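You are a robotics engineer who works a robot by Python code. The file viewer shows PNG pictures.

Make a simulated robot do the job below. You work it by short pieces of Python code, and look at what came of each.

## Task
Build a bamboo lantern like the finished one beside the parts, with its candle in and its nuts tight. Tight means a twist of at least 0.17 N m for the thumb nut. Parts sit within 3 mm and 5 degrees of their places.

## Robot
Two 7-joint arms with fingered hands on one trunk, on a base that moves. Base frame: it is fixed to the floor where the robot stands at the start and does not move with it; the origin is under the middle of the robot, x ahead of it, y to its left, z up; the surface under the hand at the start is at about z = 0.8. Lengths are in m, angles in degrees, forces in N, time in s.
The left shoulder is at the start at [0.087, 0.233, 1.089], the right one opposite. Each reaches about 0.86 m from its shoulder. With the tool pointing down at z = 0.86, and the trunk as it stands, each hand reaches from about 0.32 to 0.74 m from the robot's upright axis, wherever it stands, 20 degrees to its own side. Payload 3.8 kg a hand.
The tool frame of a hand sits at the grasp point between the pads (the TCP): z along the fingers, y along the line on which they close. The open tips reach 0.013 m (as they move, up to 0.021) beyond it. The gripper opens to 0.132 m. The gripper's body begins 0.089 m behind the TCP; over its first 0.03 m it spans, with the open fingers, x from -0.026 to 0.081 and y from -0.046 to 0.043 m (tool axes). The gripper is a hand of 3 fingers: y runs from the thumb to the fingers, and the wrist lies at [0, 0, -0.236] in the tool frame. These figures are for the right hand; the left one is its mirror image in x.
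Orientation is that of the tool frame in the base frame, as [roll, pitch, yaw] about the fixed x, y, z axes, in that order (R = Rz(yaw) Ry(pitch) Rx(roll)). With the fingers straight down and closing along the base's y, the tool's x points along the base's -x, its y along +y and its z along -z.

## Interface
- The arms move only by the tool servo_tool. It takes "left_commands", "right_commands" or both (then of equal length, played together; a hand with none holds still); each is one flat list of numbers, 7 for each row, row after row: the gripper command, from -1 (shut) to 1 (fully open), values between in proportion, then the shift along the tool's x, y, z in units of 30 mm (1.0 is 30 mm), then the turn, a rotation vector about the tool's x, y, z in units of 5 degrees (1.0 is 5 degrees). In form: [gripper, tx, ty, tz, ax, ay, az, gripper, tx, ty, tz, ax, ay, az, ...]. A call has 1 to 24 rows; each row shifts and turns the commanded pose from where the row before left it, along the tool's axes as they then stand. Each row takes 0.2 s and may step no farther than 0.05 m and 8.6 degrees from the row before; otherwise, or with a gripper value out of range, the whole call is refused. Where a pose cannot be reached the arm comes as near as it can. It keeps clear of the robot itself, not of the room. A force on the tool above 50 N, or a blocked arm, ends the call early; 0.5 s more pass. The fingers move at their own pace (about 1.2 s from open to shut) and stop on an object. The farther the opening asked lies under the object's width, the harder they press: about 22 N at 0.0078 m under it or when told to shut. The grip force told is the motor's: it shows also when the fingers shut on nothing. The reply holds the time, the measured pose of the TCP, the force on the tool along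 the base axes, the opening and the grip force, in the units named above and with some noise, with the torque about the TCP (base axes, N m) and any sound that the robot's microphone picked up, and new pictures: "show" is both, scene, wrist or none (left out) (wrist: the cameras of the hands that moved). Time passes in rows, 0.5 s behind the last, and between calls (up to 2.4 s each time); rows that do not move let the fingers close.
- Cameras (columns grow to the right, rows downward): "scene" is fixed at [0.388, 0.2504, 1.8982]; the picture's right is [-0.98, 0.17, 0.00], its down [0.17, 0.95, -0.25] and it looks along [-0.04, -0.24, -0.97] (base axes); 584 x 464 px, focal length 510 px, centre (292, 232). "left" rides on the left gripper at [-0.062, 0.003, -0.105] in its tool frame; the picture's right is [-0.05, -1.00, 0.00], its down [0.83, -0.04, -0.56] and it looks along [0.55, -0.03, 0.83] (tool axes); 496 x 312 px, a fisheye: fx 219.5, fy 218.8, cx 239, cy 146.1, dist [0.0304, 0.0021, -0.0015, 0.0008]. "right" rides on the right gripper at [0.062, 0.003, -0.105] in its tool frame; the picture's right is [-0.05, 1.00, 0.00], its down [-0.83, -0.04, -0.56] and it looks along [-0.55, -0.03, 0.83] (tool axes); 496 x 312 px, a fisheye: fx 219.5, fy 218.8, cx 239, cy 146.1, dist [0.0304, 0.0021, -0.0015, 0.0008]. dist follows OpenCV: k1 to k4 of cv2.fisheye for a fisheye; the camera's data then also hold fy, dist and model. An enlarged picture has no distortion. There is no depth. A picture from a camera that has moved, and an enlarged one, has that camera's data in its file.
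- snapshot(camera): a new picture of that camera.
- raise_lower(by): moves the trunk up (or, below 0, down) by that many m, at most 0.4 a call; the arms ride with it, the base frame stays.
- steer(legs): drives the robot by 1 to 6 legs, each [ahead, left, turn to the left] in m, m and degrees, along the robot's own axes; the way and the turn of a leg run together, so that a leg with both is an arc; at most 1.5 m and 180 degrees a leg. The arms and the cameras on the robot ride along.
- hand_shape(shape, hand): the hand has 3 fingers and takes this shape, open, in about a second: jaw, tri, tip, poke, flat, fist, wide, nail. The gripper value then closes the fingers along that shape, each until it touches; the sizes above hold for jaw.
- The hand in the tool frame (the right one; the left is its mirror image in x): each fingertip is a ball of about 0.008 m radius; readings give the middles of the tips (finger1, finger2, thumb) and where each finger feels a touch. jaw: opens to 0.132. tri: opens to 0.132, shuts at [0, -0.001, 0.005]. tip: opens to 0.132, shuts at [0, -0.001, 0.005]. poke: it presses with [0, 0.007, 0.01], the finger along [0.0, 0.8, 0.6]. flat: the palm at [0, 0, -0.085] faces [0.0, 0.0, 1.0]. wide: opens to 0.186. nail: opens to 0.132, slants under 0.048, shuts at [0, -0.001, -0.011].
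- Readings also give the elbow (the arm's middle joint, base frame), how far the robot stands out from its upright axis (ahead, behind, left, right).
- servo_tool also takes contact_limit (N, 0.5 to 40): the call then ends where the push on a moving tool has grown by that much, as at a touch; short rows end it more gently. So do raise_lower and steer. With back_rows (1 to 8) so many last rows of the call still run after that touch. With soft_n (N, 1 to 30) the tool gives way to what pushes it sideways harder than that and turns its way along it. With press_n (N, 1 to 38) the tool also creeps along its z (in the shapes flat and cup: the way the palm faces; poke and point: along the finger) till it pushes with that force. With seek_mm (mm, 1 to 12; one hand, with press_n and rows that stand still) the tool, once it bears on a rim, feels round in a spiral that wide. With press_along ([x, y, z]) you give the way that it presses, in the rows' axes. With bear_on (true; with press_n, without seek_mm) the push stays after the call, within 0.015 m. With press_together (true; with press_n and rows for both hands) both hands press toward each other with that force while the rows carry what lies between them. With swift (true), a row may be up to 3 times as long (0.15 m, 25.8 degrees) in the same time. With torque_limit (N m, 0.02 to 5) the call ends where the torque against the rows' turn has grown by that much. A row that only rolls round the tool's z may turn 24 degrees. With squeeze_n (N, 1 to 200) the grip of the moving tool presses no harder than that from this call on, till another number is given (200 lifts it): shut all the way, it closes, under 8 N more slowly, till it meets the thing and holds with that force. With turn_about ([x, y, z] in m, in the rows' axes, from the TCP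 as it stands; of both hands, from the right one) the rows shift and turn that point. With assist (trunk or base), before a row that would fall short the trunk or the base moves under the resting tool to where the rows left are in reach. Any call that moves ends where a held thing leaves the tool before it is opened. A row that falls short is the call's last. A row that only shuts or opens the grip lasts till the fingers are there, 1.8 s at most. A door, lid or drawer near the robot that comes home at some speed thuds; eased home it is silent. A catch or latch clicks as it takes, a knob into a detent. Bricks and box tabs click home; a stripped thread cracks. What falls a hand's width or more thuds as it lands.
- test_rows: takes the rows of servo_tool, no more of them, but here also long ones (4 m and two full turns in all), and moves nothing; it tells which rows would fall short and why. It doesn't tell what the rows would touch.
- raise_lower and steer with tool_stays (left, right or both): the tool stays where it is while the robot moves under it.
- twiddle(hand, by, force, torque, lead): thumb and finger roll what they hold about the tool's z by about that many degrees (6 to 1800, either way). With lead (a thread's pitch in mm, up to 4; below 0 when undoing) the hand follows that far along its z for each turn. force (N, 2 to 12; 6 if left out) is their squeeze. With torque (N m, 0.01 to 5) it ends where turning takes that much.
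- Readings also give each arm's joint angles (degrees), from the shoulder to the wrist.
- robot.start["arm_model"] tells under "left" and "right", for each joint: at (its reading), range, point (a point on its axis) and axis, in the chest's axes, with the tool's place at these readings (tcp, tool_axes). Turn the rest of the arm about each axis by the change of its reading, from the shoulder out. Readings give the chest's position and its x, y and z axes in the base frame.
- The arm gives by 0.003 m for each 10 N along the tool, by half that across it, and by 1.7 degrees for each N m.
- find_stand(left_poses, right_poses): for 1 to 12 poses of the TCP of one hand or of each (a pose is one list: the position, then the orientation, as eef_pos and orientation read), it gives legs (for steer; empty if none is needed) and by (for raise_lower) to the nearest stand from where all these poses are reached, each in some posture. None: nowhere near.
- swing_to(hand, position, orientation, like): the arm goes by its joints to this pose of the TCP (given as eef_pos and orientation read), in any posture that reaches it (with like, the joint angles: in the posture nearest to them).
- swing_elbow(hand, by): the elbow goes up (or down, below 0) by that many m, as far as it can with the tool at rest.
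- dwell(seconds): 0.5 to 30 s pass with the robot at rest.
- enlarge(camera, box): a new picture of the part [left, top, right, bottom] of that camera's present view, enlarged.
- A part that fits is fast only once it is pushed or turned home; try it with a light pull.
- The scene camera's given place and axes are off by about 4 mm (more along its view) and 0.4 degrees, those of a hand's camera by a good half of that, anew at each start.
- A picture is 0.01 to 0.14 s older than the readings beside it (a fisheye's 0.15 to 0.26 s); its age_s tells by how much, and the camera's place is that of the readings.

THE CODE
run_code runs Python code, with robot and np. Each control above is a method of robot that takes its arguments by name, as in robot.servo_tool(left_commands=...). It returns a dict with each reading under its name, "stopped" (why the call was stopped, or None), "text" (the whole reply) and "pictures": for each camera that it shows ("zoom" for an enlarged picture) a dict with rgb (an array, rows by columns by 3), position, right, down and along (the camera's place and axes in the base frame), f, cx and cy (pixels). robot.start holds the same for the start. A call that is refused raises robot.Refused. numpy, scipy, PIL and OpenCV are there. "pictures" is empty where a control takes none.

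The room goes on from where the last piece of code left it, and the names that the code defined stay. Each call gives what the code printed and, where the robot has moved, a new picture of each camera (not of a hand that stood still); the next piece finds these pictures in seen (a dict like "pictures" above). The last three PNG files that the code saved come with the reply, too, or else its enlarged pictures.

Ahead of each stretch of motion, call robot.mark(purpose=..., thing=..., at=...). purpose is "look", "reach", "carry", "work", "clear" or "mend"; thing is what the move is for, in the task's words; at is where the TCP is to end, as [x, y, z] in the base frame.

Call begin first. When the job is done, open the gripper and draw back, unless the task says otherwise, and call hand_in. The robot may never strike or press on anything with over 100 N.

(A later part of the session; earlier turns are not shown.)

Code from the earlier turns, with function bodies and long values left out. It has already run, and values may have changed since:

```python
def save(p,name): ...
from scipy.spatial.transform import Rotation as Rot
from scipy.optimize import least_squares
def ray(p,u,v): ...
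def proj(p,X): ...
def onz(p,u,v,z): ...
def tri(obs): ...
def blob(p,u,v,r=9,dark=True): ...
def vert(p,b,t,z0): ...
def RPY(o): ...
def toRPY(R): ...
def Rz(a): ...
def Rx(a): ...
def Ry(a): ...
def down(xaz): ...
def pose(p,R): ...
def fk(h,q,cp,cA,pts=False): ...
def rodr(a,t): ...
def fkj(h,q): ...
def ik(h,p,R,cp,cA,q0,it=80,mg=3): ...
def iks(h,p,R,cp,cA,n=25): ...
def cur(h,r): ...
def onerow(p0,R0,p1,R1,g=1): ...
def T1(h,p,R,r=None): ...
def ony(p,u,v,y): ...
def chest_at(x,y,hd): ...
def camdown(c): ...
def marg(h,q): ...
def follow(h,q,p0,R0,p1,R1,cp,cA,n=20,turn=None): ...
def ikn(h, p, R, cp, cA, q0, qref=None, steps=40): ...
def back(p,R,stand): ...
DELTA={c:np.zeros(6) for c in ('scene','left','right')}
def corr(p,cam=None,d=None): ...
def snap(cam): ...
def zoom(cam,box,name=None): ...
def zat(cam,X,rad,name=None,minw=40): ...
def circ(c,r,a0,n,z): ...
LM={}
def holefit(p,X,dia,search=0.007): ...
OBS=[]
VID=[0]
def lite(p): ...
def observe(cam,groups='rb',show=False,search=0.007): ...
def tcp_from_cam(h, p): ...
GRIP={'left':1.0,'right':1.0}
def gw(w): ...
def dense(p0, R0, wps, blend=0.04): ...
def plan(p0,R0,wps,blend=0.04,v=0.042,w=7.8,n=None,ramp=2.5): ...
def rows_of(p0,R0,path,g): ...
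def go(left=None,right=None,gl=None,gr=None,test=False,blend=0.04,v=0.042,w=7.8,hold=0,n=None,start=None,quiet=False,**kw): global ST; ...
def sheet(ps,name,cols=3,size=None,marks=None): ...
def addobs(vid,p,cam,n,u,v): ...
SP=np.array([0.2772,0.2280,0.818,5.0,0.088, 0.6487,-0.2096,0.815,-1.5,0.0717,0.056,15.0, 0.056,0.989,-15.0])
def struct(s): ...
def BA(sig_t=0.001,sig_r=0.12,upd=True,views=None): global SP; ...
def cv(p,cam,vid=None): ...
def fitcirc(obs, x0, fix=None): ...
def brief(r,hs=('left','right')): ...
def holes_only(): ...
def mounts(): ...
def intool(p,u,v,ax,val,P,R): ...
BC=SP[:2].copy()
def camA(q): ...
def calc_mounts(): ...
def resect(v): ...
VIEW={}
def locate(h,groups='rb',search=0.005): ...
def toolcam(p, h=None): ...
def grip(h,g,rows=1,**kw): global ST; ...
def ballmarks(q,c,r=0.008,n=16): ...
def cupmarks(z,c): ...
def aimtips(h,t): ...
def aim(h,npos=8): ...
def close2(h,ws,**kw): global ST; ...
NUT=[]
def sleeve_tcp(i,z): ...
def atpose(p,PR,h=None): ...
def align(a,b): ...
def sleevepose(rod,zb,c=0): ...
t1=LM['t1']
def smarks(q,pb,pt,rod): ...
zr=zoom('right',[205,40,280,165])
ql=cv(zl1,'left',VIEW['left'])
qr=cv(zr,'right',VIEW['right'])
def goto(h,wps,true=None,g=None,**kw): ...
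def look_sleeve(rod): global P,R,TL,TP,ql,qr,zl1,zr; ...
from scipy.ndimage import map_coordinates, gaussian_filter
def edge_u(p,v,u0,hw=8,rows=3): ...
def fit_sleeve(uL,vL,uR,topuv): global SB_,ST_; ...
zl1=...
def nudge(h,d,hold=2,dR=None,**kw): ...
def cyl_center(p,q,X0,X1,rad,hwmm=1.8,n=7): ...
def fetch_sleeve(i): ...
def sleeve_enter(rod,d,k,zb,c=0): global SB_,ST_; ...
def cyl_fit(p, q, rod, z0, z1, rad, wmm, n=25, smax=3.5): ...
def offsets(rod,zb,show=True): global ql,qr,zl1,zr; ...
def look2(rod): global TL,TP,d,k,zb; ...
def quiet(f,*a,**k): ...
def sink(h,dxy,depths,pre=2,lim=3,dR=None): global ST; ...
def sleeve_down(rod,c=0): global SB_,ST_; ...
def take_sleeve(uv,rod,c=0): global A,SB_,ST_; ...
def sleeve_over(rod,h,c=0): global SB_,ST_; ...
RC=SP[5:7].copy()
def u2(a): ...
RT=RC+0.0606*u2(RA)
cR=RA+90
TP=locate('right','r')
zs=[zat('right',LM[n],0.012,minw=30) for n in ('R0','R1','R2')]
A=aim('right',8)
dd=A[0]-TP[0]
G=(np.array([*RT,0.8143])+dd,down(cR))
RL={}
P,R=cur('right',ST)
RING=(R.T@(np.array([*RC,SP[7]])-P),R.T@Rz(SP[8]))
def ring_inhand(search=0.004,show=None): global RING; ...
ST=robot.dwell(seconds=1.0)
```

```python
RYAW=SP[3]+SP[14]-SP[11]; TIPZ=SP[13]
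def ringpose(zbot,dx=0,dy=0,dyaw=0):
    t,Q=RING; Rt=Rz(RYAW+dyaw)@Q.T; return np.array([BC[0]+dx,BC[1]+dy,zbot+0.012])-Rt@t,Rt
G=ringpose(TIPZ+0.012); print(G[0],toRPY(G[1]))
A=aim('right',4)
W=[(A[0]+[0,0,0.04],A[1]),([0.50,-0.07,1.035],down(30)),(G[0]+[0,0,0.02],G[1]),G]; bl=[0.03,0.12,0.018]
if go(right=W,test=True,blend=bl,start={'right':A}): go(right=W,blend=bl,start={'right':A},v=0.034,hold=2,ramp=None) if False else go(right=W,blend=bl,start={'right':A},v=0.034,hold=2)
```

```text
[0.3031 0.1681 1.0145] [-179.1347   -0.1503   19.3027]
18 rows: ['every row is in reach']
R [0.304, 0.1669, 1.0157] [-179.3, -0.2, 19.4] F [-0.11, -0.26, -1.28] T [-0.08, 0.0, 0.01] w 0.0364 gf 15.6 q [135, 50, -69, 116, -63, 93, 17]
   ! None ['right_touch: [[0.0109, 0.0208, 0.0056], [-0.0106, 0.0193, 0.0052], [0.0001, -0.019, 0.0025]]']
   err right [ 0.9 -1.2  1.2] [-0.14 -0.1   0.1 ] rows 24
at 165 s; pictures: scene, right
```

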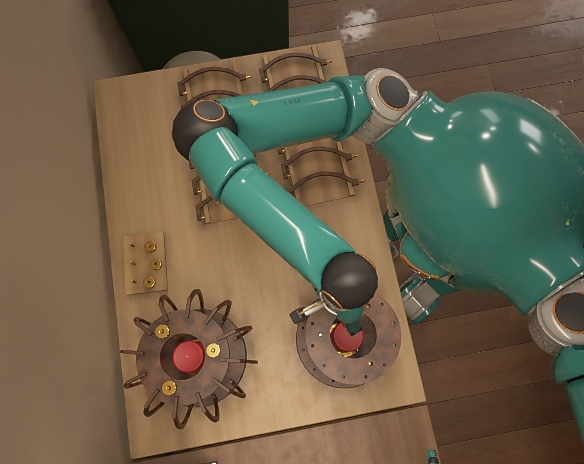

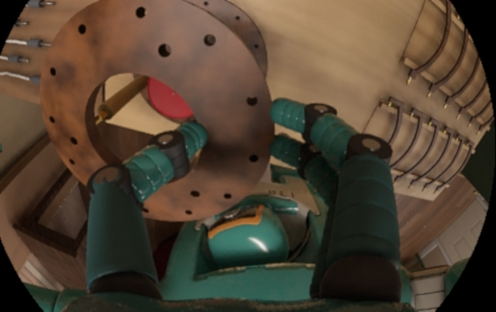

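```python
ring_inhand(0.005)
TL=locate('left','b'); TP=locate('right','b')
zs_=zat('scene',[*BC,1.0],0.09,'b'); zl=zat('left',[*BC,1.0],0.09,'a')
```

```text
ring in hand 12 rms 0.08 [  0.08 -60.35   3.27] normal deg [ 0.07 -1.41] change [ 0.02 -0.18  0.52 -0.54  0.08 -0.16]
view 76 left 10 [ 0.39 -1.83]
  resect rms 0.06 [-0.11 -1.07 -0.27 -0.01 -0.02 -0.02]
  tool [0.2718 0.4506 0.9887] [179.74 -29.95 -89.98] minus reading [1.2 1.2 0.8] [ 0.05  0.14 -0.06]
view 77 right 3 [ 1.3  -1.43]
  resect rms 0.08 [-1.24  0.28  0.63 -0.05 -0.17  0.07]
  tool [0.3046 0.1676 1.0143] [-179.26   -0.12   19.4 ] minus reading [ 0.6  0.7 -1.4] [0.01 0.09 0.  ]
at 165 s; pictures: b.png, a.png
```

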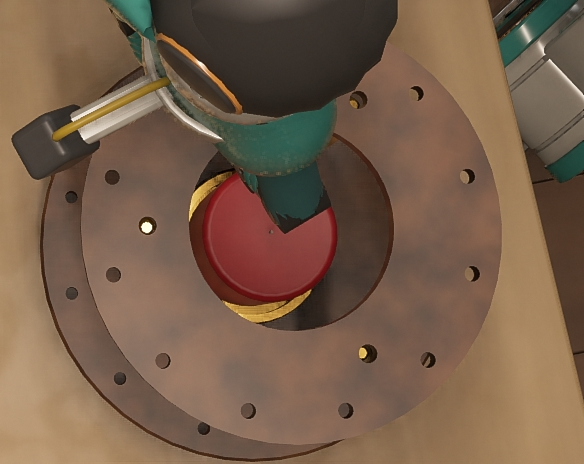

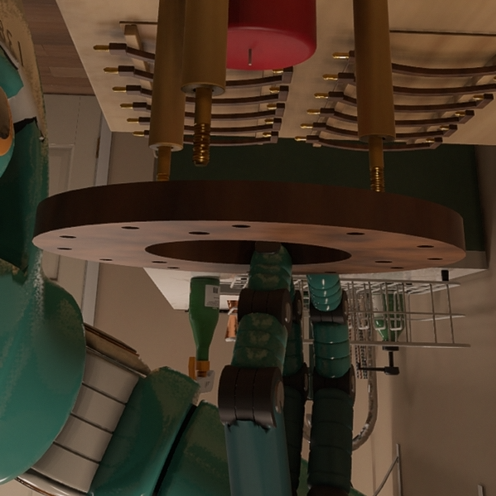

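```python
def rimfit(p,q,X,Rm,rad,search=0.003):
    g=gaussian_filter(p['rgb'].astype(float),(0.8,0.8,0)); t=np.linspace(0,2*np.pi,32,endpoint=False); e=np.stack([np.cos(t),np.sin(t),0*t],1)@Rm.T
    c=proj(q,X)[0]; s=q['f']/((X-q['position'])@q['along']); dr=1.3/s
    a=proj(q,X+e*(rad-dr)); b=proj(q,X+e*(rad+dr)); H,W=g.shape[:2]; m=(rad+search)*s+3
    if not(m<c[0]<W-m and m<c[1]<H-m): return None
    def score(D):
        va=np.stack([map_coordinates(g[...,ch],[a[None,:,1]+D[:,1,None]-0.5,a[None,:,0]+D[:,0,None]-0.5],order=1) for ch in range(3)],-1)
        vb=np.stack([map_coordinates(g[...,ch],[b[None,:,1]+D[:,1,None]-0.5,b[None,:,0]+D[:,0,None]-0.5],order=1) for ch in range(3)],-1)
        dk=np.clip((vb-va)[...,0]/np.maximum(vb[...,0],10),-0.05,0.6); return (np.sign(dk)*np.abs(dk)**0.7).mean(1)
    r=np.arange(-search*s,search*s,0.5); D=np.array([(i,j) for i in r for j in r]); sc=score(D); D0=D[np.argmax(sc)]
    r=np.arange(-0.8,0.81,0.1); D=D0+np.array([(i,j) for i in r for j in r]); sc=score(D); return c+D[np.argmax(sc)],sc.max()
def ring_world(show=True,search=0.0025):
    P,R=TP; t,Q=RING; c0=P+R@t; Q0=R@Q; obs=[]; pics=[]; mk=[]
    for dx,dy in ((0.04,0.0),(-0.035,0.03),(-0.03,-0.03),(0.01,0.05)):
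        p=zat('scene',c0+[dx,dy,0],0.04,minw=60); q=cv(p,'scene'); m=[]
        for n,X in RL.items():
            f=rimfit(p,q,c0+Q0@X,Q0,0.00355 if n[0]=='Q' else 0.00295,search)
            if f is not None and f[1]>0.24: obs.append((q,n,f[0],1.0)); m.append(f[0])
        pics.append(p); mk.append(m)
    ns=len(obs)
    for dx in (-0.04,0.04):
        p=zat('left',c0+[dx,0,0],0.05); q=cv(p,'left',VIEW['left']); qq=dict(q); qq['cam']='none'; m=[]
        for n,X in RL.items():
            h=holefit(qq,c0+Q0@X,0.0071 if n[0]=='Q' else 0.0059,0.002)
            if h is not None: obs.append((q,n,h[0],0.7)); m.append(h[0])
        pics.append(p); mk.append(m)
    def res(x):
        Q1=Rot.from_rotvec(x[3:]).as_matrix()@Q0; r=[]
        for q,n,uv,w in obs: X=c0+x[:3]+Q1@RL[n]; r.append(w*(proj(q,X)[0]-uv)/q['f']*((X-q['position'])@q['along'])*1000)
        return np.r_[np.concatenate(r),x[:3]*1000*0.1,np.degrees(x[3:])*np.array([0.6,0.6,0.5])]
    s=least_squares(res,np.zeros(6),loss='soft_l1',f_scale=0.12,x_scale='jac'); c=c0+s.x[:3]; Q1=Rot.from_rotvec(s.x[3:]).as_matrix()@Q0
    err=np.array([(c+Q1@(RL['Q%d'%i]-[0,0,0.012])-LM[n]) for i,n in enumerate(('t2','t1','t0'))])*1000
    rv=np.degrees(Rot.from_matrix(Q1@Rz(RYAW).T).as_rotvec())
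    print('ring: obs',ns,len(obs)-ns,'median res %.2f'%np.median(np.abs(s.fun[:-6])),'fit-hand',(s.x*np.r_[[1000]*3,[57.3]*3]).round(2)); print('  hole bottoms - tips mm',err.round(2).tolist(),'mean',err.mean(0).round(2),'rot',rv.round(2))
    if show: sheet(pics,'a',cols=3,marks=mk)
    return c,Q1
RW=ring_world()
```

```text
ring: obs 16 14 median res 0.03 fit-hand [-0.67  0.58  0.24 -0.13  0.01 -0.04]
  hole bottoms - tips mm [[0.78, 0.29, 11.74], [0.63, -0.08, 10.59], [1.02, -0.02, 11.75]] mean [ 0.81  0.06 11.36] rot [-0.74 -0.26  0.22]
at 165 s; pictures: a.png
```

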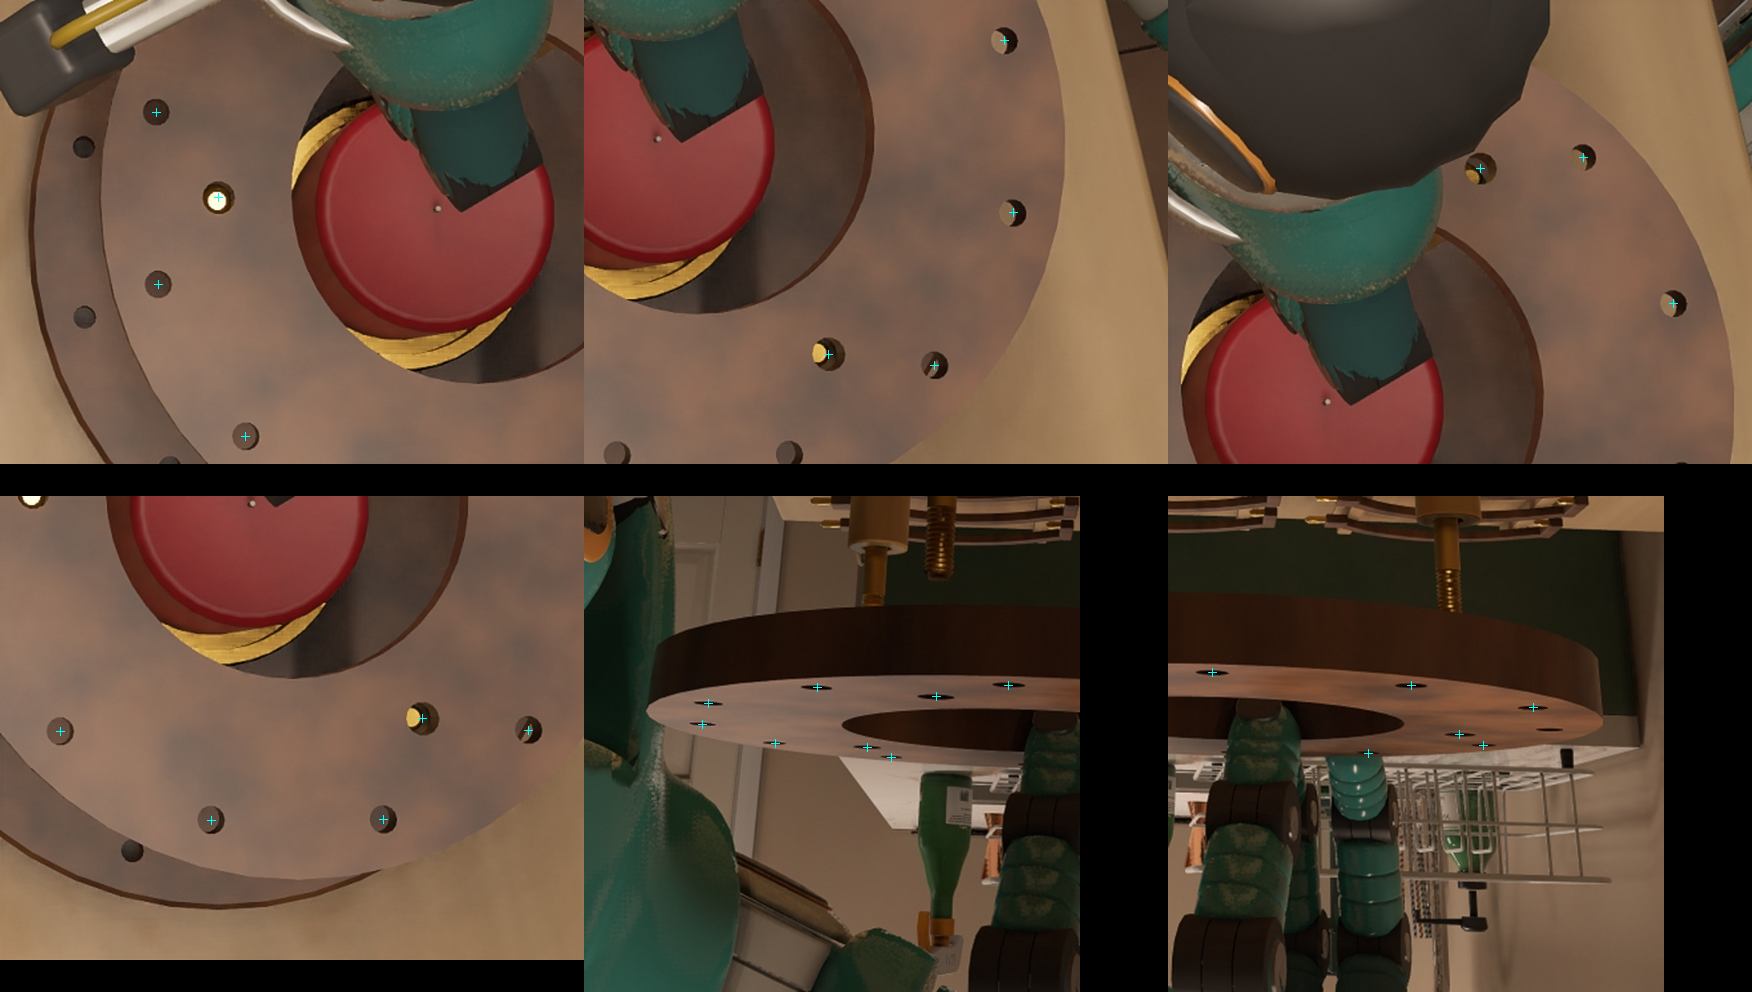

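```python
def ring_to(zbot,level=True,gain=1.0,lim=None,v=0.003,lead=0.004):
    c,Q1=RW; A=aim('right',4); dR=Rz(RYAW)@Q1.T
    if not level: dR=Rz(np.degrees(Rot.from_matrix(dR).as_rotvec())[2]*gain)
    cb=c-Q1@[0,0,0.012]; tgt=np.array([*(cb[:2]+gain*(BC-cb[:2])),zbot]); G=(tgt+dR@(A[0]-cb),dR@A[1])
    h=min(lead,0.7*(cb[2]-zbot)); mid=(np.array([G[0][0],G[0][1],G[0][2]+(cb[2]-zbot)-h]),G[1])
    kw={} if lim is None else {'contact_limit':lim}
    go(right=[mid,G],start={'right':A},v=v,w=0.6,blend=0.001,hold=2,**kw)
def ring_look(show=False):
    global TL,TP,RW
    ring_inhand(0.003); TL=quiet(locate,'left','b'); TP=quiet(locate,'right','b'); RW=ring_world(show)
ring_to(TIPZ+0.003); ring_look()
```

```text
R [0.3033, 0.1671, 1.0066] [-178.6, -0.1, 18.9] F [0.15, 0.11, -1.51] T [-0.07, -0.02, 0.03] w 0.0364 gf 15.7 q [134, 50, -69, 118, -64, 92, 18]
   ! None ['right_touch: [[0.0113, 0.0215, 0.005], [-0.0116, 0.02, 0.005], [0.0005, -0.0189, 0.0029]]']
   err right [ 0.9 -0.6  0.9] [-0.29 -0.   -0.19] rows 8
ring in hand 12 rms 0.08 [  0.08 -60.37   3.3 ] normal deg [ 0.07 -1.41] change [-0.   -0.02  0.03  0.   -0.    0.  ]
ring: obs 16 12 median res 0.03 fit-hand [-0.21  0.39  0.42  0.02  0.04  0.01]
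  hole bottoms - tips mm [[0.03, 0.29, 3.88], [0.41, 0.53, 3.96], [0.01, 0.73, 3.9]] mean [0.15 0.51 3.91] rot [ 0.04  0.03 -0.25]
at 167 s; pictures: scene, right, 1749_zoom.png, 1751_zoom.png, 1753_zoom.png
```

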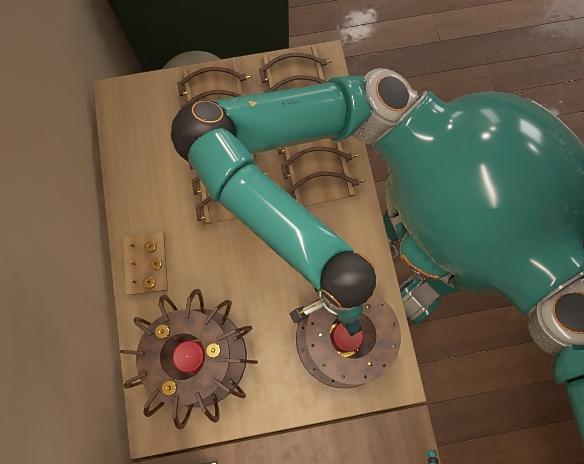

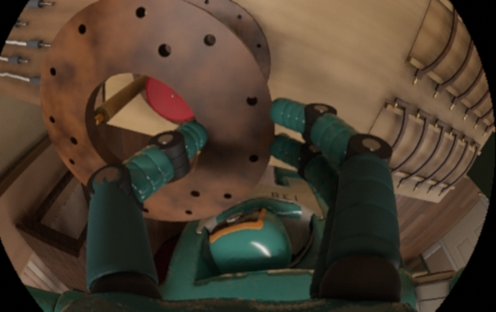

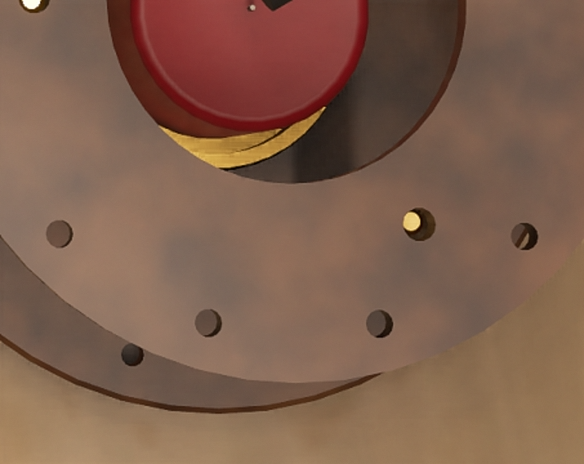

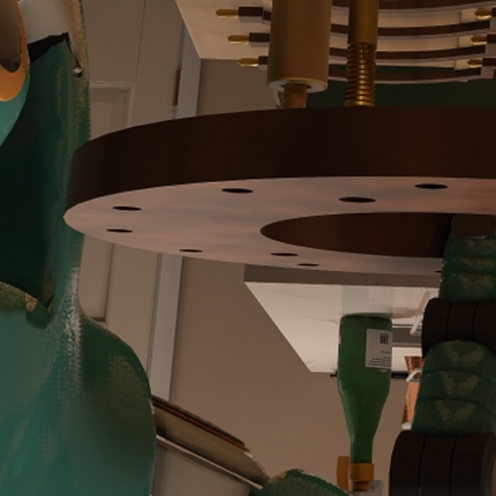

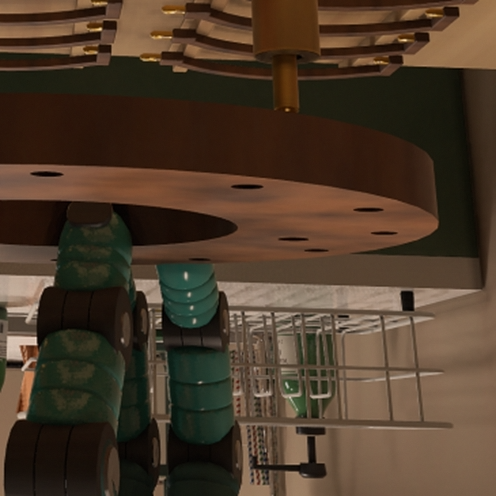

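```python
ring_to(TIPZ-0.009,level=False,gain=0.85,lim=3,lead=0.002); ring_look()
sheet([zat('scene',[*BC,1.0],0.085)],'a')
```

```text
R [0.3016, 0.1684, 0.9932] [-178.4, -0.2, 19.4] F [-0.36, -0.1, -1.35] T [-0.07, -0.01, -0.03] w 0.0364 gf 16.1 q [133, 50, -70, 119, -66, 91, 19]
   ! None ['right_touch: [[0.0113, 0.0209, 0.0049], [-0.0105, 0.0215, 0.0055], [-0.0004, -0.0191, 0.0035]]']
   err right [-1.1  1.   0.5] [-0.05 -0.04  0.12] rows 9
ring in hand 12 rms 0.09 [  0.18 -60.37   3.35] normal deg [-0.17 -1.47] change [ 0.1  -0.01  0.05 -0.07  0.24  0.09]
ring: obs 16 15 median res 0.03 fit-hand [-0.16  0.34  0.13  0.01  0.04 -0.  ]
  hole bottoms - tips mm [[-0.83, 0.38, -9.5], [-0.83, 0.19, -9.49], [-0.66, 0.28, -10.34]] mean [-0.77  0.28 -9.78] rot [ 0.44 -0.37  0.09]
at 169 s; pictures: scene, right, a.png
```

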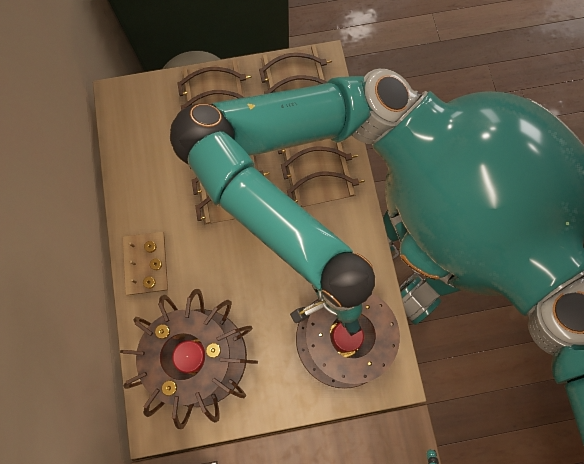

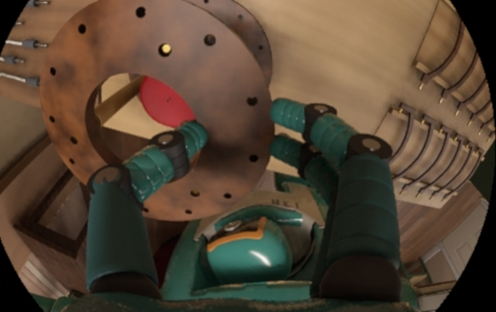

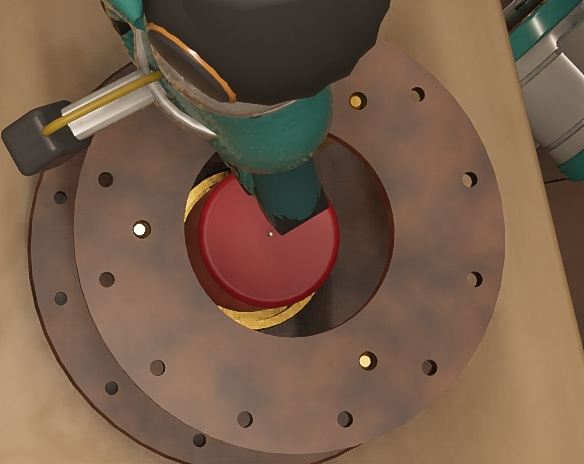

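```python
ring_to(TIPZ-0.0118,level=False,gain=0.85,lead=0.001,v=0.0015); ring_look()
```

```text
R [0.3024, 0.167, 0.9915] [-178.4, -0.2, 19.4] F [0.24, -0.18, -1.46] T [-0.12, -0.03, -0.01] w 0.0367 gf 15.9 q [133, 50, -70, 120, -66, 90, 18]
   ! None ['right_touch: [[0.0113, 0.0216, 0.0047], [-0.0113, 0.0204, 0.0052], [0.0002, -0.0186, 0.0029]]']
   err right [-0.9 -0.3  0.9] [-0.02 -0.03  0.16] rows 6
ring in hand 11 rms 0.08 [  0.06 -60.33   3.36] normal deg [ 0.05 -1.46] change [-0.12  0.04  0.01  0.02 -0.22 -0.1 ]
ring: obs 16 12 median res 0.04 fit-hand [-0.12  0.28  0.39  0.    0.05  0.05]
  hole bottoms - tips mm [[0.03, 0.31, -11.11], [-0.16, -0.09, -10.9], [0.29, -0.05, -11.58]] mean [  0.05   0.06 -11.2 ] rot [ 0.38 -0.16  0.25]
at 170 s; pictures: scene, 1839_zoom.png, 1841_zoom.png, 1843_zoom.png
```

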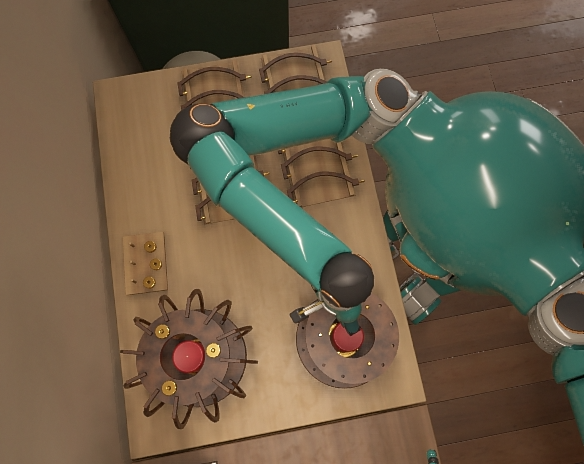

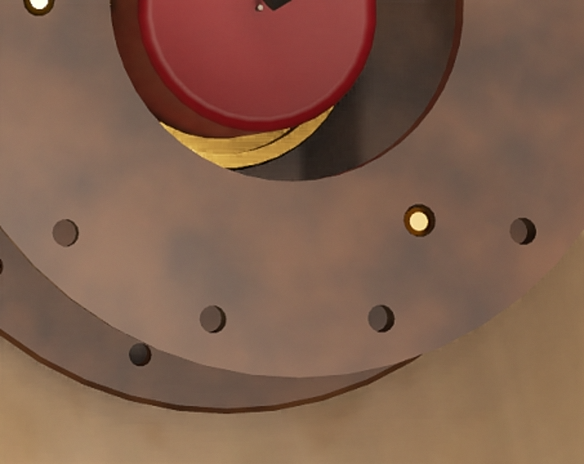

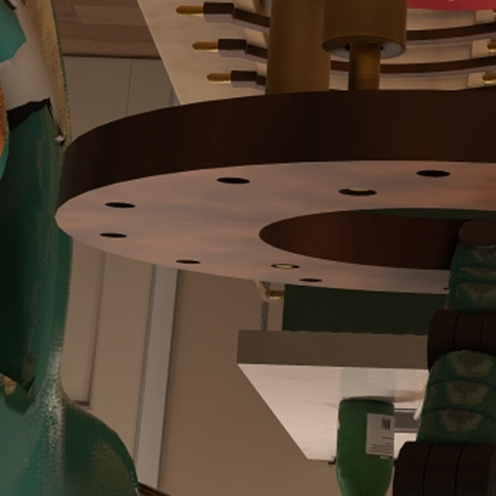

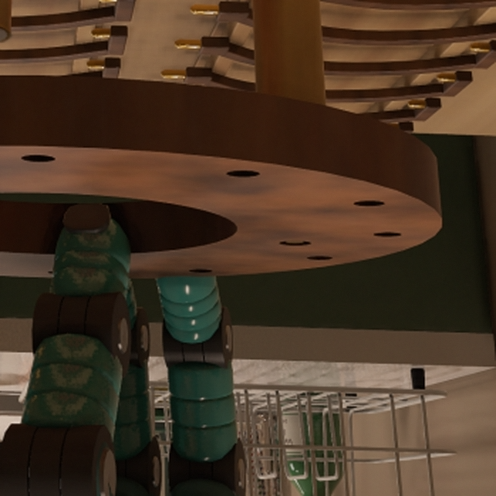

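```python
ok=sink('right',[0.1,-0.1],[1,2,3.5,5.5,8,11,13.5,15.5,17,18.5],pre=0,lim=3.5,dR=Rz(-0.1))
ring_look(); sheet([zat('left',[*BC,0.97],0.09)],'a')
```

```text
aim [0.3032 0.167  0.9907]
R [0.304, 0.1676, 0.9761] [-178.2, -0.4, 19.4] F [0.1, 0.0, 0.5] T [-0.05, 0.0, -0.05] w 0.0365 gf 16.1 q [131, 50, -71, 121, -68, 89, 19]
   ! stopped in row 10 (right hand): the force on the tool changed by as much as was asked; the commanded pose now lies on the row's line, as far along as the tool got ['right_touch: [[0.0112, 0.0214, 0.0054], [-0.0111, 0.0217, 0.0049], [-0.0003, -0.0196, 0.0031]]', "stopped in row 10 (right hand): the force on the tool changed by as much as was asked; the commanded pose now lies on the row's line, as far along as the tool got"]
ring in hand 11 rms 0.11 [  0.02 -60.08   2.08] normal deg [ 0.22 -0.53] change [-0.04  0.26 -1.29  0.93 -0.17  0.08]
ring: obs 16 10 median res 0.02 fit-hand [-0.44  0.44 -0.   -0.11  0.05  0.05]
  hole bottoms - tips mm [[0.46, 0.64, -25.53], [0.34, 0.27, -23.6], [0.7, 0.35, -25.49]] mean [  0.5    0.42 -24.87] rot [1.22 0.45 0.21]
at 172 s; pictures: scene, right, a.png
```

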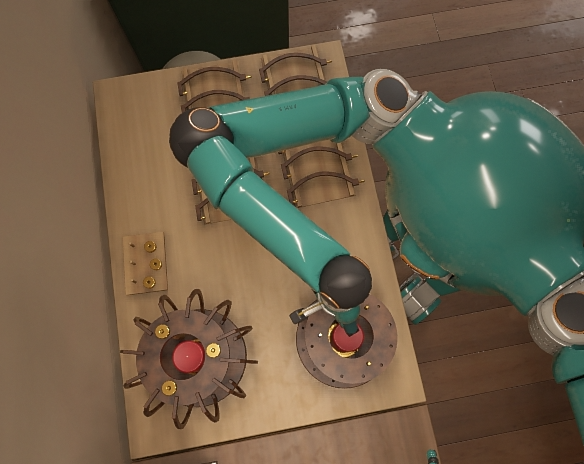

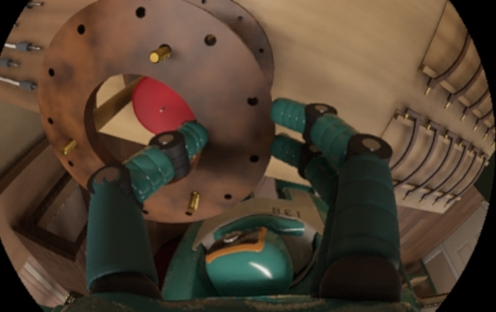

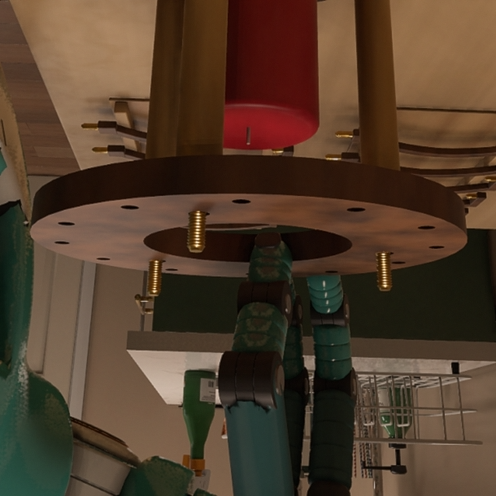

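```python
robot.mark(purpose='clear',thing='top ring',at=[0.304,0.168,1.03])
TP0=TP; RING0=RING
grip('right',gw(0.052))
ring_look(); sheet([zat('left',[*BC,0.97],0.09)],'a')
```

```text
R [0.304, 0.1676, 0.976] [-178.1, -0.4, 19.4] F [-0.06, 0.23, 0.31] T [-0.01, -0.02, -0.02] w 0.0515 gf 0.1 q [131, 50, -71, 121, -68, 89, 19]
   tips [[0.0123, 0.0329, 0.0047], [-0.0115, 0.0328, 0.0053], [0.0003, -0.0338, 0.0032]]
ring in hand 10 rms 0.09 [  0.01 -60.18   2.92] normal deg [ 0.32 -1.9 ] change [-0.   -0.1   0.85 -1.37 -0.1  -0.1 ]
ring: obs 16 13 median res 0.03 fit-hand [-0.45  0.45  0.07 -0.05 -0.01 -0.  ]
  hole bottoms - tips mm [[0.5, 0.54, -25.7], [0.28, 0.09, -25.69], [0.78, 0.12, -25.64]] mean [  0.52   0.25 -25.68] rot [-0.02  0.03  0.29]
at 174 s; pictures: scene, right, a.png
```

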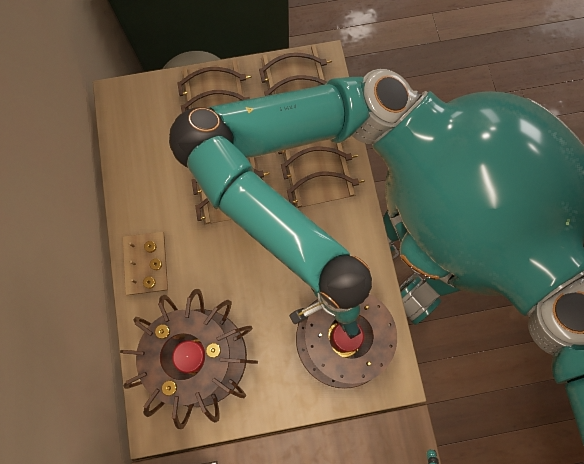

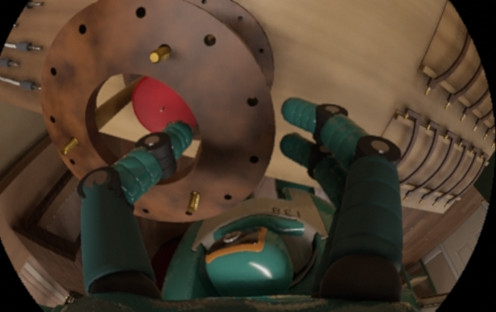

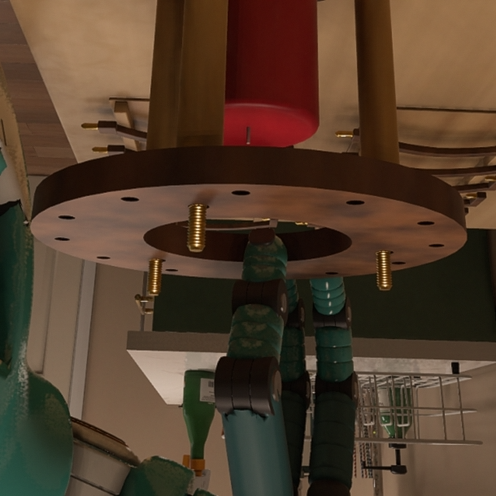

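```python
RINGW=RW
z=zat('left',t1-[0,0,0.007],0.012,minw=30); q=cv(z,'left',VIEW['left'])
zz=np.linspace(0.9765,0.9865,400); uv=proj(q,np.stack([np.full(400,t1[0]),np.full(400,t1[1]+0.003),zz],1))
g=sum(map_coordinates(z['rgb'].astype(float).sum(2),[uv[:,1],uv[:,0]+o],order=1) for o in (-6,-3,0,3,6)); g-=g.mean()
ps=np.linspace(0.7,2.2,300); amp=[abs((g*np.hanning(400)*np.exp(2j*np.pi*zz*1000/p_)).sum()) for p_ in ps]; print('pitch',ps[np.argmax(amp)])
save(z,'b.png')
NC=[-76,-81,-55]
A=aim('right',4)
W=[(A[0]*[1,1,0]+[0,0,1.035],A[1]),([0.52,-0.03,1.02],down(-40)),([NUT[0][0],NUT[0][1],0.93],down(NC[0])),([NUT[0][0],NUT[0][1],0.885],down(NC[0]))]
if go(right=W,test=True,blend=[0.025,0.1,0.04],start={'right':A}):
    robot.mark(purpose='reach',thing='thumb nut',at=[float(NUT[0][0]),float(NUT[0][1]),0.822])
    go(right=W,blend=[0.025,0.1,0.04],start={'right':A},v=0.046,w=8.4)
    ST=robot.hand_shape(shape='tip',hand='right'); GRIP['right']=1.0; brief(ST,['right']); print(ST['right_fingertips'])
```

```text
pitch 1.0010033444816053
17 rows: ['every row is in reach']
R [0.6551, -0.0451, 0.8847] [179.8, 0.1, -76.0] F [-0.3, -0.1, 0.0] T [-0.01, 0.01, -0.01] w 0.0519 gf 0.0 q [111, 82, -82, 85, -79, 86, 42]
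   err right [-0.5  0.  -0.3] [0.05 0.22 0.  ] rows 16
R [0.6556, -0.0438, 0.8854] [179.8, 0.1, -76.0] F [0.2, 0.0, 0.6] T [0.0, 0.0, -0.01] w 0.1252 gf 0.1 q [111, 82, -82, 85, -79, 86, 42]
[[0.0121, 0.0731, 0.0057], [-0.0126, 0.0737, 0.0049], [0.0001, -0.0735, 0.005]]
at 178 s; pictures: scene, right, b.png
```

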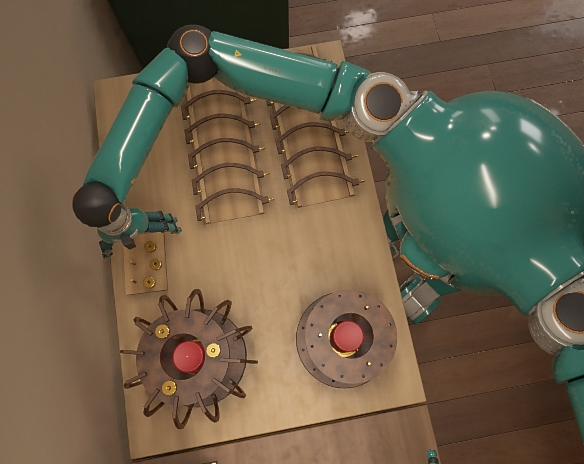

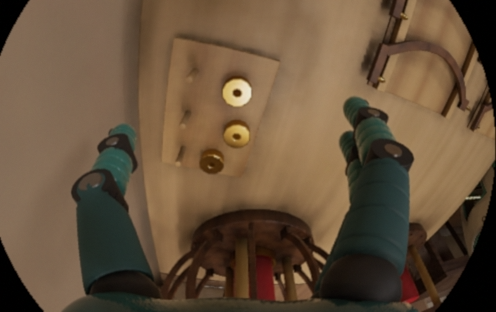

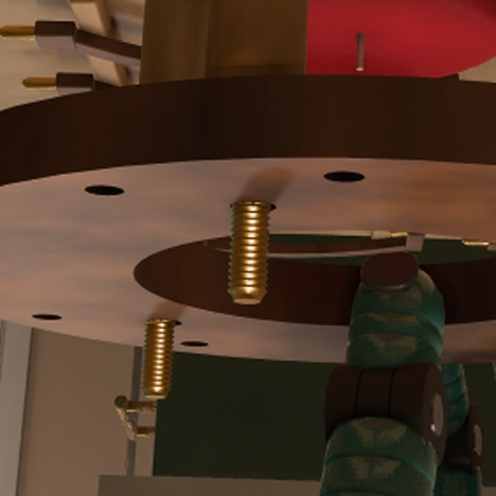

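```python
A=aim('right',4)
go(right=[([NUT[0][0],NUT[0][1],0.85],down(NC[0]))],start={'right':A},gr=gw(0.035),v=0.01,hold=1); print(ST['right_fingertips'])
A=aim('right',8)
z=zat('right',NUT[0],0.03); q=atpose(z,A)
sheet([z],'a',marks=[np.vstack([proj(q,circ(NUT[0],0.012,0,12,0.820)),proj(q,NUT[0])])]); print(proj(q,NUT[0]))
```

```text
R [0.6553, -0.0455, 0.8498] [179.8, 0.1, -76.0] F [-0.5, -0.7, -0.9] T [-0.02, -0.03, 0.0] w 0.0392 gf 1.1 q [107, 81, -83, 85, -80, 82, 42]
   err right [-0.3 -0.4 -0.2] [0.05 0.22 0.  ] rows 7
[[0.0117, 0.0272, 0.0066], [-0.012, 0.0266, 0.0055], [-0.0004, -0.0311, 0.0038]]
[[242.3562 251.3556]]
at 180 s; pictures: scene, right, a.png
```

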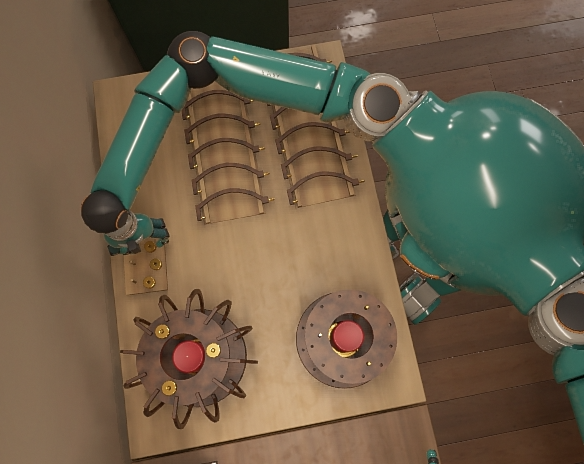

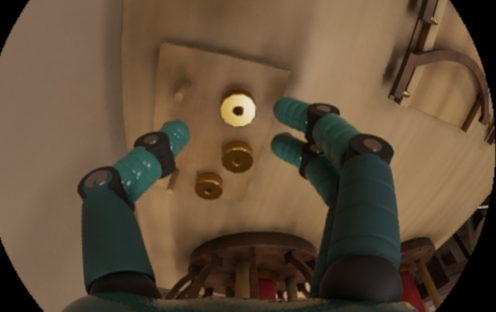

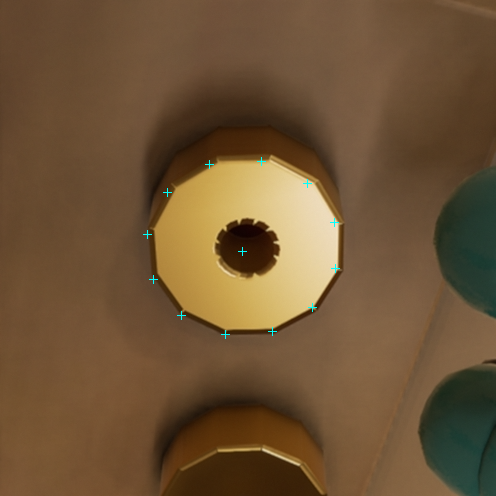

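```python
def take_nut(uv,c):
    X=onz(atpose(z,A),*uv,0.8200); print(X); Rt=down(c); T=X-Rt@[0,0.002,0]
    go(right=[([T[0],T[1],0.828],Rt)],start={'right':A},v=0.012,quiet=True)
    go(right=[([T[0],T[1],0.8195],Rt)],start={'right':(np.array([T[0],T[1],0.828]),Rt)},v=0.003,contact_limit=2.5)
    close2('right',[0.021,0.010],squeeze_n=8)
take_nut((247.3,248),NC[0])
z=zoom('right',[200,95,280,175],'a')
```

```text
[ 0.6551 -0.0457  0.82  ]
R [0.6577, -0.0442, 0.8224] [179.8, 0.1, -76.0] F [0.5, 0.4, 0.3] T [0.03, 0.0, 0.04] w 0.034 gf 0.2 q [106, 80, -85, 85, -80, 78, 42]
   ! stopped in row 5 (right hand): the force on the tool changed by as much as was asked; the commanded pose now lies on the row's line, as far along as the tool got ['right_touch: [-, -, [0.0005, -0.0304, 0.0155]]', "stopped in row 5 (right hand): the force on the tool changed by as much as was asked; the commanded pose now lies on the row's line, as far along as the tool got"]
   err right [0.7 1.  2.9] [0.05 0.22 0.  ] rows 5
R [0.6577, -0.0442, 0.8222] [179.8, 0.1, -76.0] F [0.31, 0.11, 0.27] T [0.0, -0.01, 0.0] w 0.0183 gf 7.8 q [106, 80, -85, 85, -80, 78, 42]
   ! None ['right_touch: [[0.0082, 0.0126, 0.005], [-0.009, 0.0112, 0.0053], [0.0009, -0.0096, 0.0034]]']
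   tips [[0.0118, 0.0167, 0.0055], [-0.0125, 0.0156, 0.0047], [-0.0002, -0.0163, 0.0035]]
at 184 s; pictures: scene, right, a.png
```

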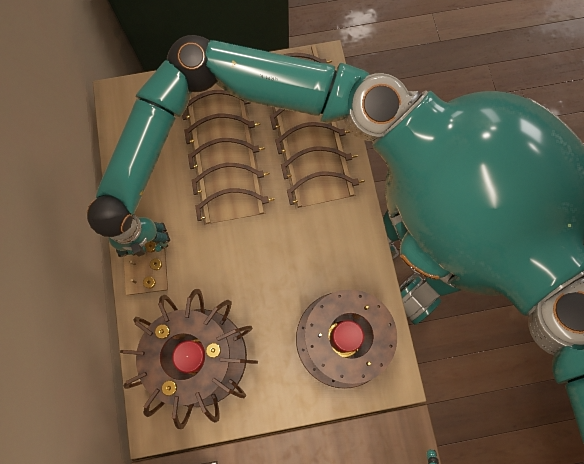

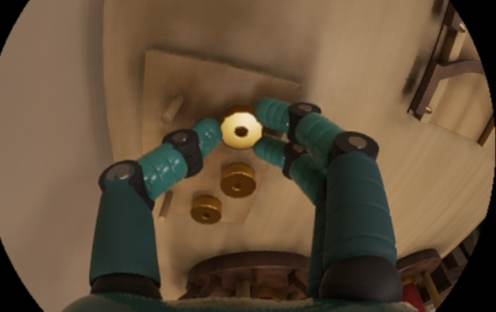

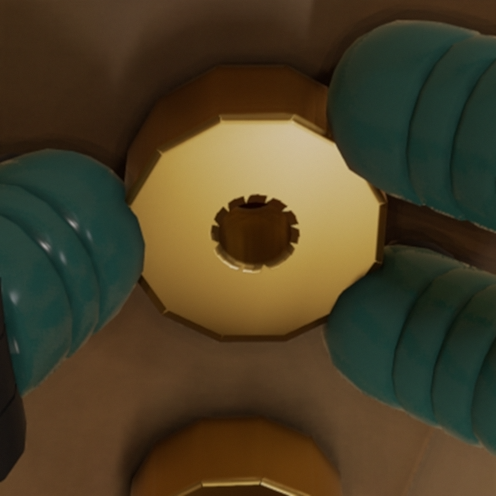

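```python
NT=np.array([0,0.002,0.0025])   # nut's top centre in the tool frame
def nut_over(rod,c,h=0.007):
    Rt=down(c); G=(np.array([rod[0],rod[1],rod[2]+h+0.012])-Rt@NT,Rt); A=aim('right',4)
    W=[(A[0]+[0,0,0.035],A[1]),([0.48,-0.01,1.02],Rt),(G[0]+[0,0,0.025],Rt),G]; bl=[0.02,0.1,0.02]
    robot.mark(purpose='carry',thing='thumb nut',at=[float(rod[0]),float(rod[1]),1.0])
    if go(right=W,test=True,blend=bl,start={'right':A}): go(right=W,blend=bl,start={'right':A},v=0.038,hold=2)
nut_over(t1,-76)
```

```text
18 rows: ['every row is in reach']
R [0.2668, 0.28, 1.0119] [179.8, 0.1, -76.0] F [0.26, -0.01, -0.17] T [0.0, -0.03, -0.01] w 0.0179 gf 7.8 q [142, 30, -77, 94, -64, 90, 109]
   ! None ['right_touch: [[0.008, 0.0117, 0.0047], [-0.0096, 0.0107, 0.0051], [0.0016, -0.0099, 0.0046]]']
   err right [0.3 1.6 1.7] [0.05 0.22 0.  ] rows 21
at 188 s; pictures: scene, right
```

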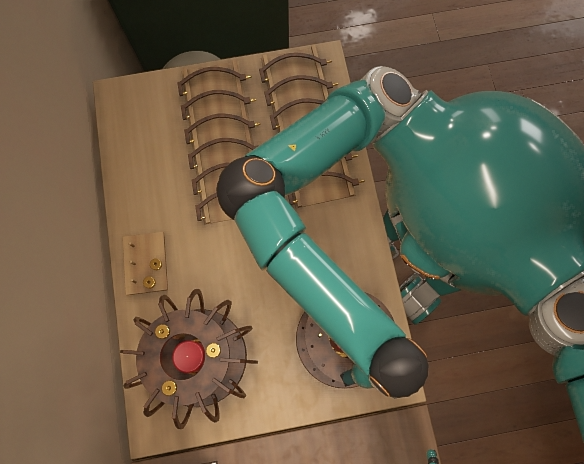

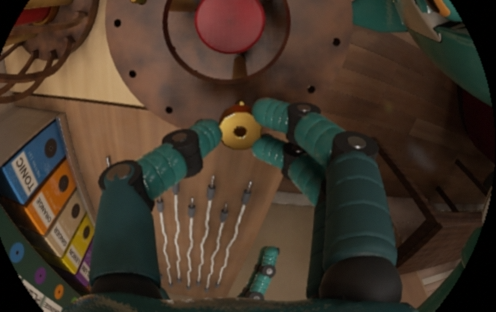

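```python
for n in [n for n in LM if n[0] in 'rR']: LM.pop(n)
def set_ring(c,Q1):
    for n,X in RL.items(): LM[n]=c+Q1@X
set_ring(*RINGW)
def observe(cam,groups='qb',show=False,search=0.007):
    VID[0]+=1; out={}
    for g in groups:
        names=[n for n in LM if n[0]==g]; c=np.mean([LM[n] for n in names],0)
        subs={}
        for n in names: subs.setdefault(int(((np.degrees(np.arctan2(*(LM[n]-c)[[1,0]]))+360+10)%360)//90),[]).append(n)
        for sub in subs.values():
            cc=np.mean([LM[n] for n in sub],0)
            try: p=zat(cam,cc,0.052)
            except robot.Refused as e: continue
            if p is None: continue
            for n in sub:
                f=holefit(p,LM[n],0.0059,search)
                if f is not None and 0.8<f[1]<1.2:
                    OBS.append((VID[0],lite(p),n,*f[0])); X=onz(corr(p),*f[0],LM[n][2]); out[n]=((X-LM[n])[:2]*1000).round(1).tolist()
    print('view',VID[0],cam,len(out),out if show else (np.mean(list(out.values()),0).round(2) if out else ''))
    return out
def nut_look(rod):
    global TL,TP,zl1,zr,ql,qr
    TL=locate('left','b'); TP=locate('right','qb'); P,R=TP
    nt=P+R@NT; zl1=zat('left',nt-[0,0,0.012],0.022,minw=30); zr=zoom('right',[205,85,280,160])
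    ql=cv(zl1,'left',VIEW['left']); qr=cv(zr,'right',VIEW['right'])
    M=np.vstack([circ(nt,0.012,0,12,nt[2]),circ(nt,0.012,0,12,nt[2]-0.012),nt,rod])
    sheet([zl1,zr],'a',marks=[proj(ql,M),proj(qr,M)]); print('pred top-rod',(nt-rod)*1000,proj(ql,[nt,rod]).round(1).tolist(),proj(qr,[nt,rod]).round(1).tolist())
nut_look(t1)
```

```text
view 88 left 10 [ 0.3  -1.67]
  resect rms 0.05 [ 0.25 -1.02  0.03 -0.01 -0.06 -0.03]
  tool [0.272  0.4503 0.9887] [179.72 -29.95 -90.  ] minus reading [1.4 0.8 0.7] [ 0.05  0.15 -0.09]
view 89 right 6 [ 1.42 -2.53]
  resect rms 0.03 [ 0.92  2.3   1.11 -0.07 -0.02  0.05]
  tool [0.2665 0.2801 1.0122] [179.77   0.07 -76.15] minus reading [-0.3  0.1  0.3] [-0.03  0.02 -0.15]
pred top-rod [-0.0616  1.776  21.0597] [[244.3, 336.1], [251.7, 189.4]] [[232.2, 318.2], [233.8, 196.3]]
at 188 s; pictures: a.png
```

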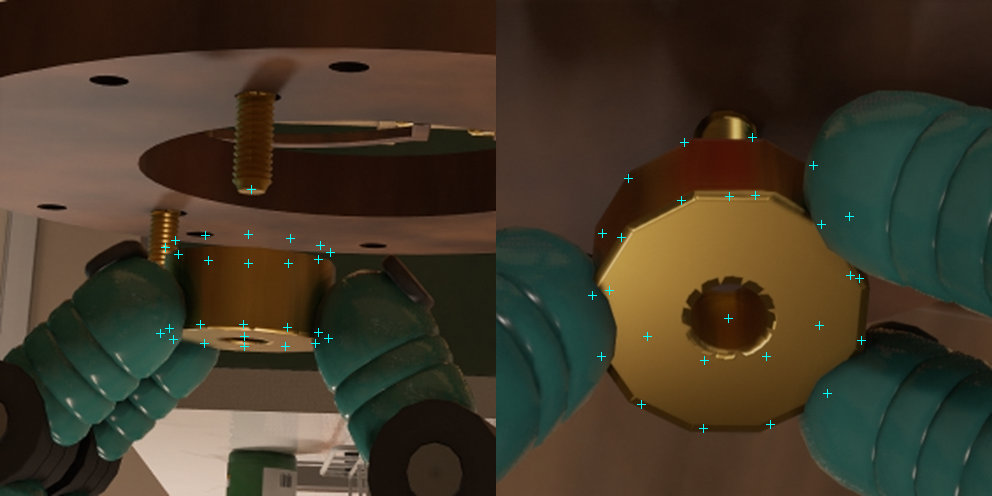

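```python
def nut_fit(uvL,uvR):
    global NT
    P,R=TP; X,e=tri([(ql,*uvL),(qr,*uvR)]); NT=R.T@(X-P); print('nut top',X,e,'in tool',NT); return X
X=nut_fit((245.3,341),(233.8,317.5))
def nut_move(rod,h,gain=1.0,lim=None):
    P,R=TP; X=P+R@NT; A=aim('right',4); dd=np.array([rod[0],rod[1],rod[2]+h+0.012])-X; dd[:2]*=gain; print('shift',(dd*1000).round(2))
    kw={} if lim is None else {'contact_limit':lim}
    go(right=[(A[0]+dd*[1,1,0.35],A[1]),(A[0]+dd,A[1])],start={'right':A},v=0.0025,blend=0.001,hold=2,**kw)
nut_move(t1,0.0025); nut_look(t1)
```

```text
nut top [0.2646 0.2792 1.0103] [0.0001, 0.0001] in tool [0.0005 0.0021 0.0019]
shift [ 0.   -1.31 -7.18]
R [0.2663, 0.2771, 1.004] [179.8, 0.1, -76.0] F [0.22, -0.09, -0.67] T [0.01, 0.04, -0.01] w 0.0179 gf 8.3 q [141, 30, -77, 96, -64, 89, 110]
   ! None ['right_touch: [[0.008, 0.012, 0.005], [-0.0087, 0.0103, 0.0047], [0.0001, -0.0103, 0.004]]']
   err right [-0.2  0.3  0.8] [ 0.08  0.22 -0.02] rows 7
view 90 left 10 [ 0.52 -1.45]
  resect rms 0.05 [-0.09 -0.92 -0.09 -0.01 -0.04 -0.01]
  tool [0.2718 0.4504 0.9888] [179.73 -29.95 -89.99] minus reading [1.2 0.9 0.9] [ 0.05  0.15 -0.07]
view 91 right 7 [ 0.6  -2.53]
  resect rms 0.04 [ 0.38  2.26  2.47  0.14 -0.12 -0.02]
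  tool [0.2661 0.2783 1.0034] [179.81   0.01 -76.17] minus reading [-0.2  1.2 -0.6] [-0.08 -0.03 -0.17]
pred top-rod [-0.3841 -0.5599 12.8769] [[249.6, 333.8], [256.4, 243.9]] [[232.5, 317.2], [226.8, 253.5]]
at 190 s; pictures: scene, right, a.png
```

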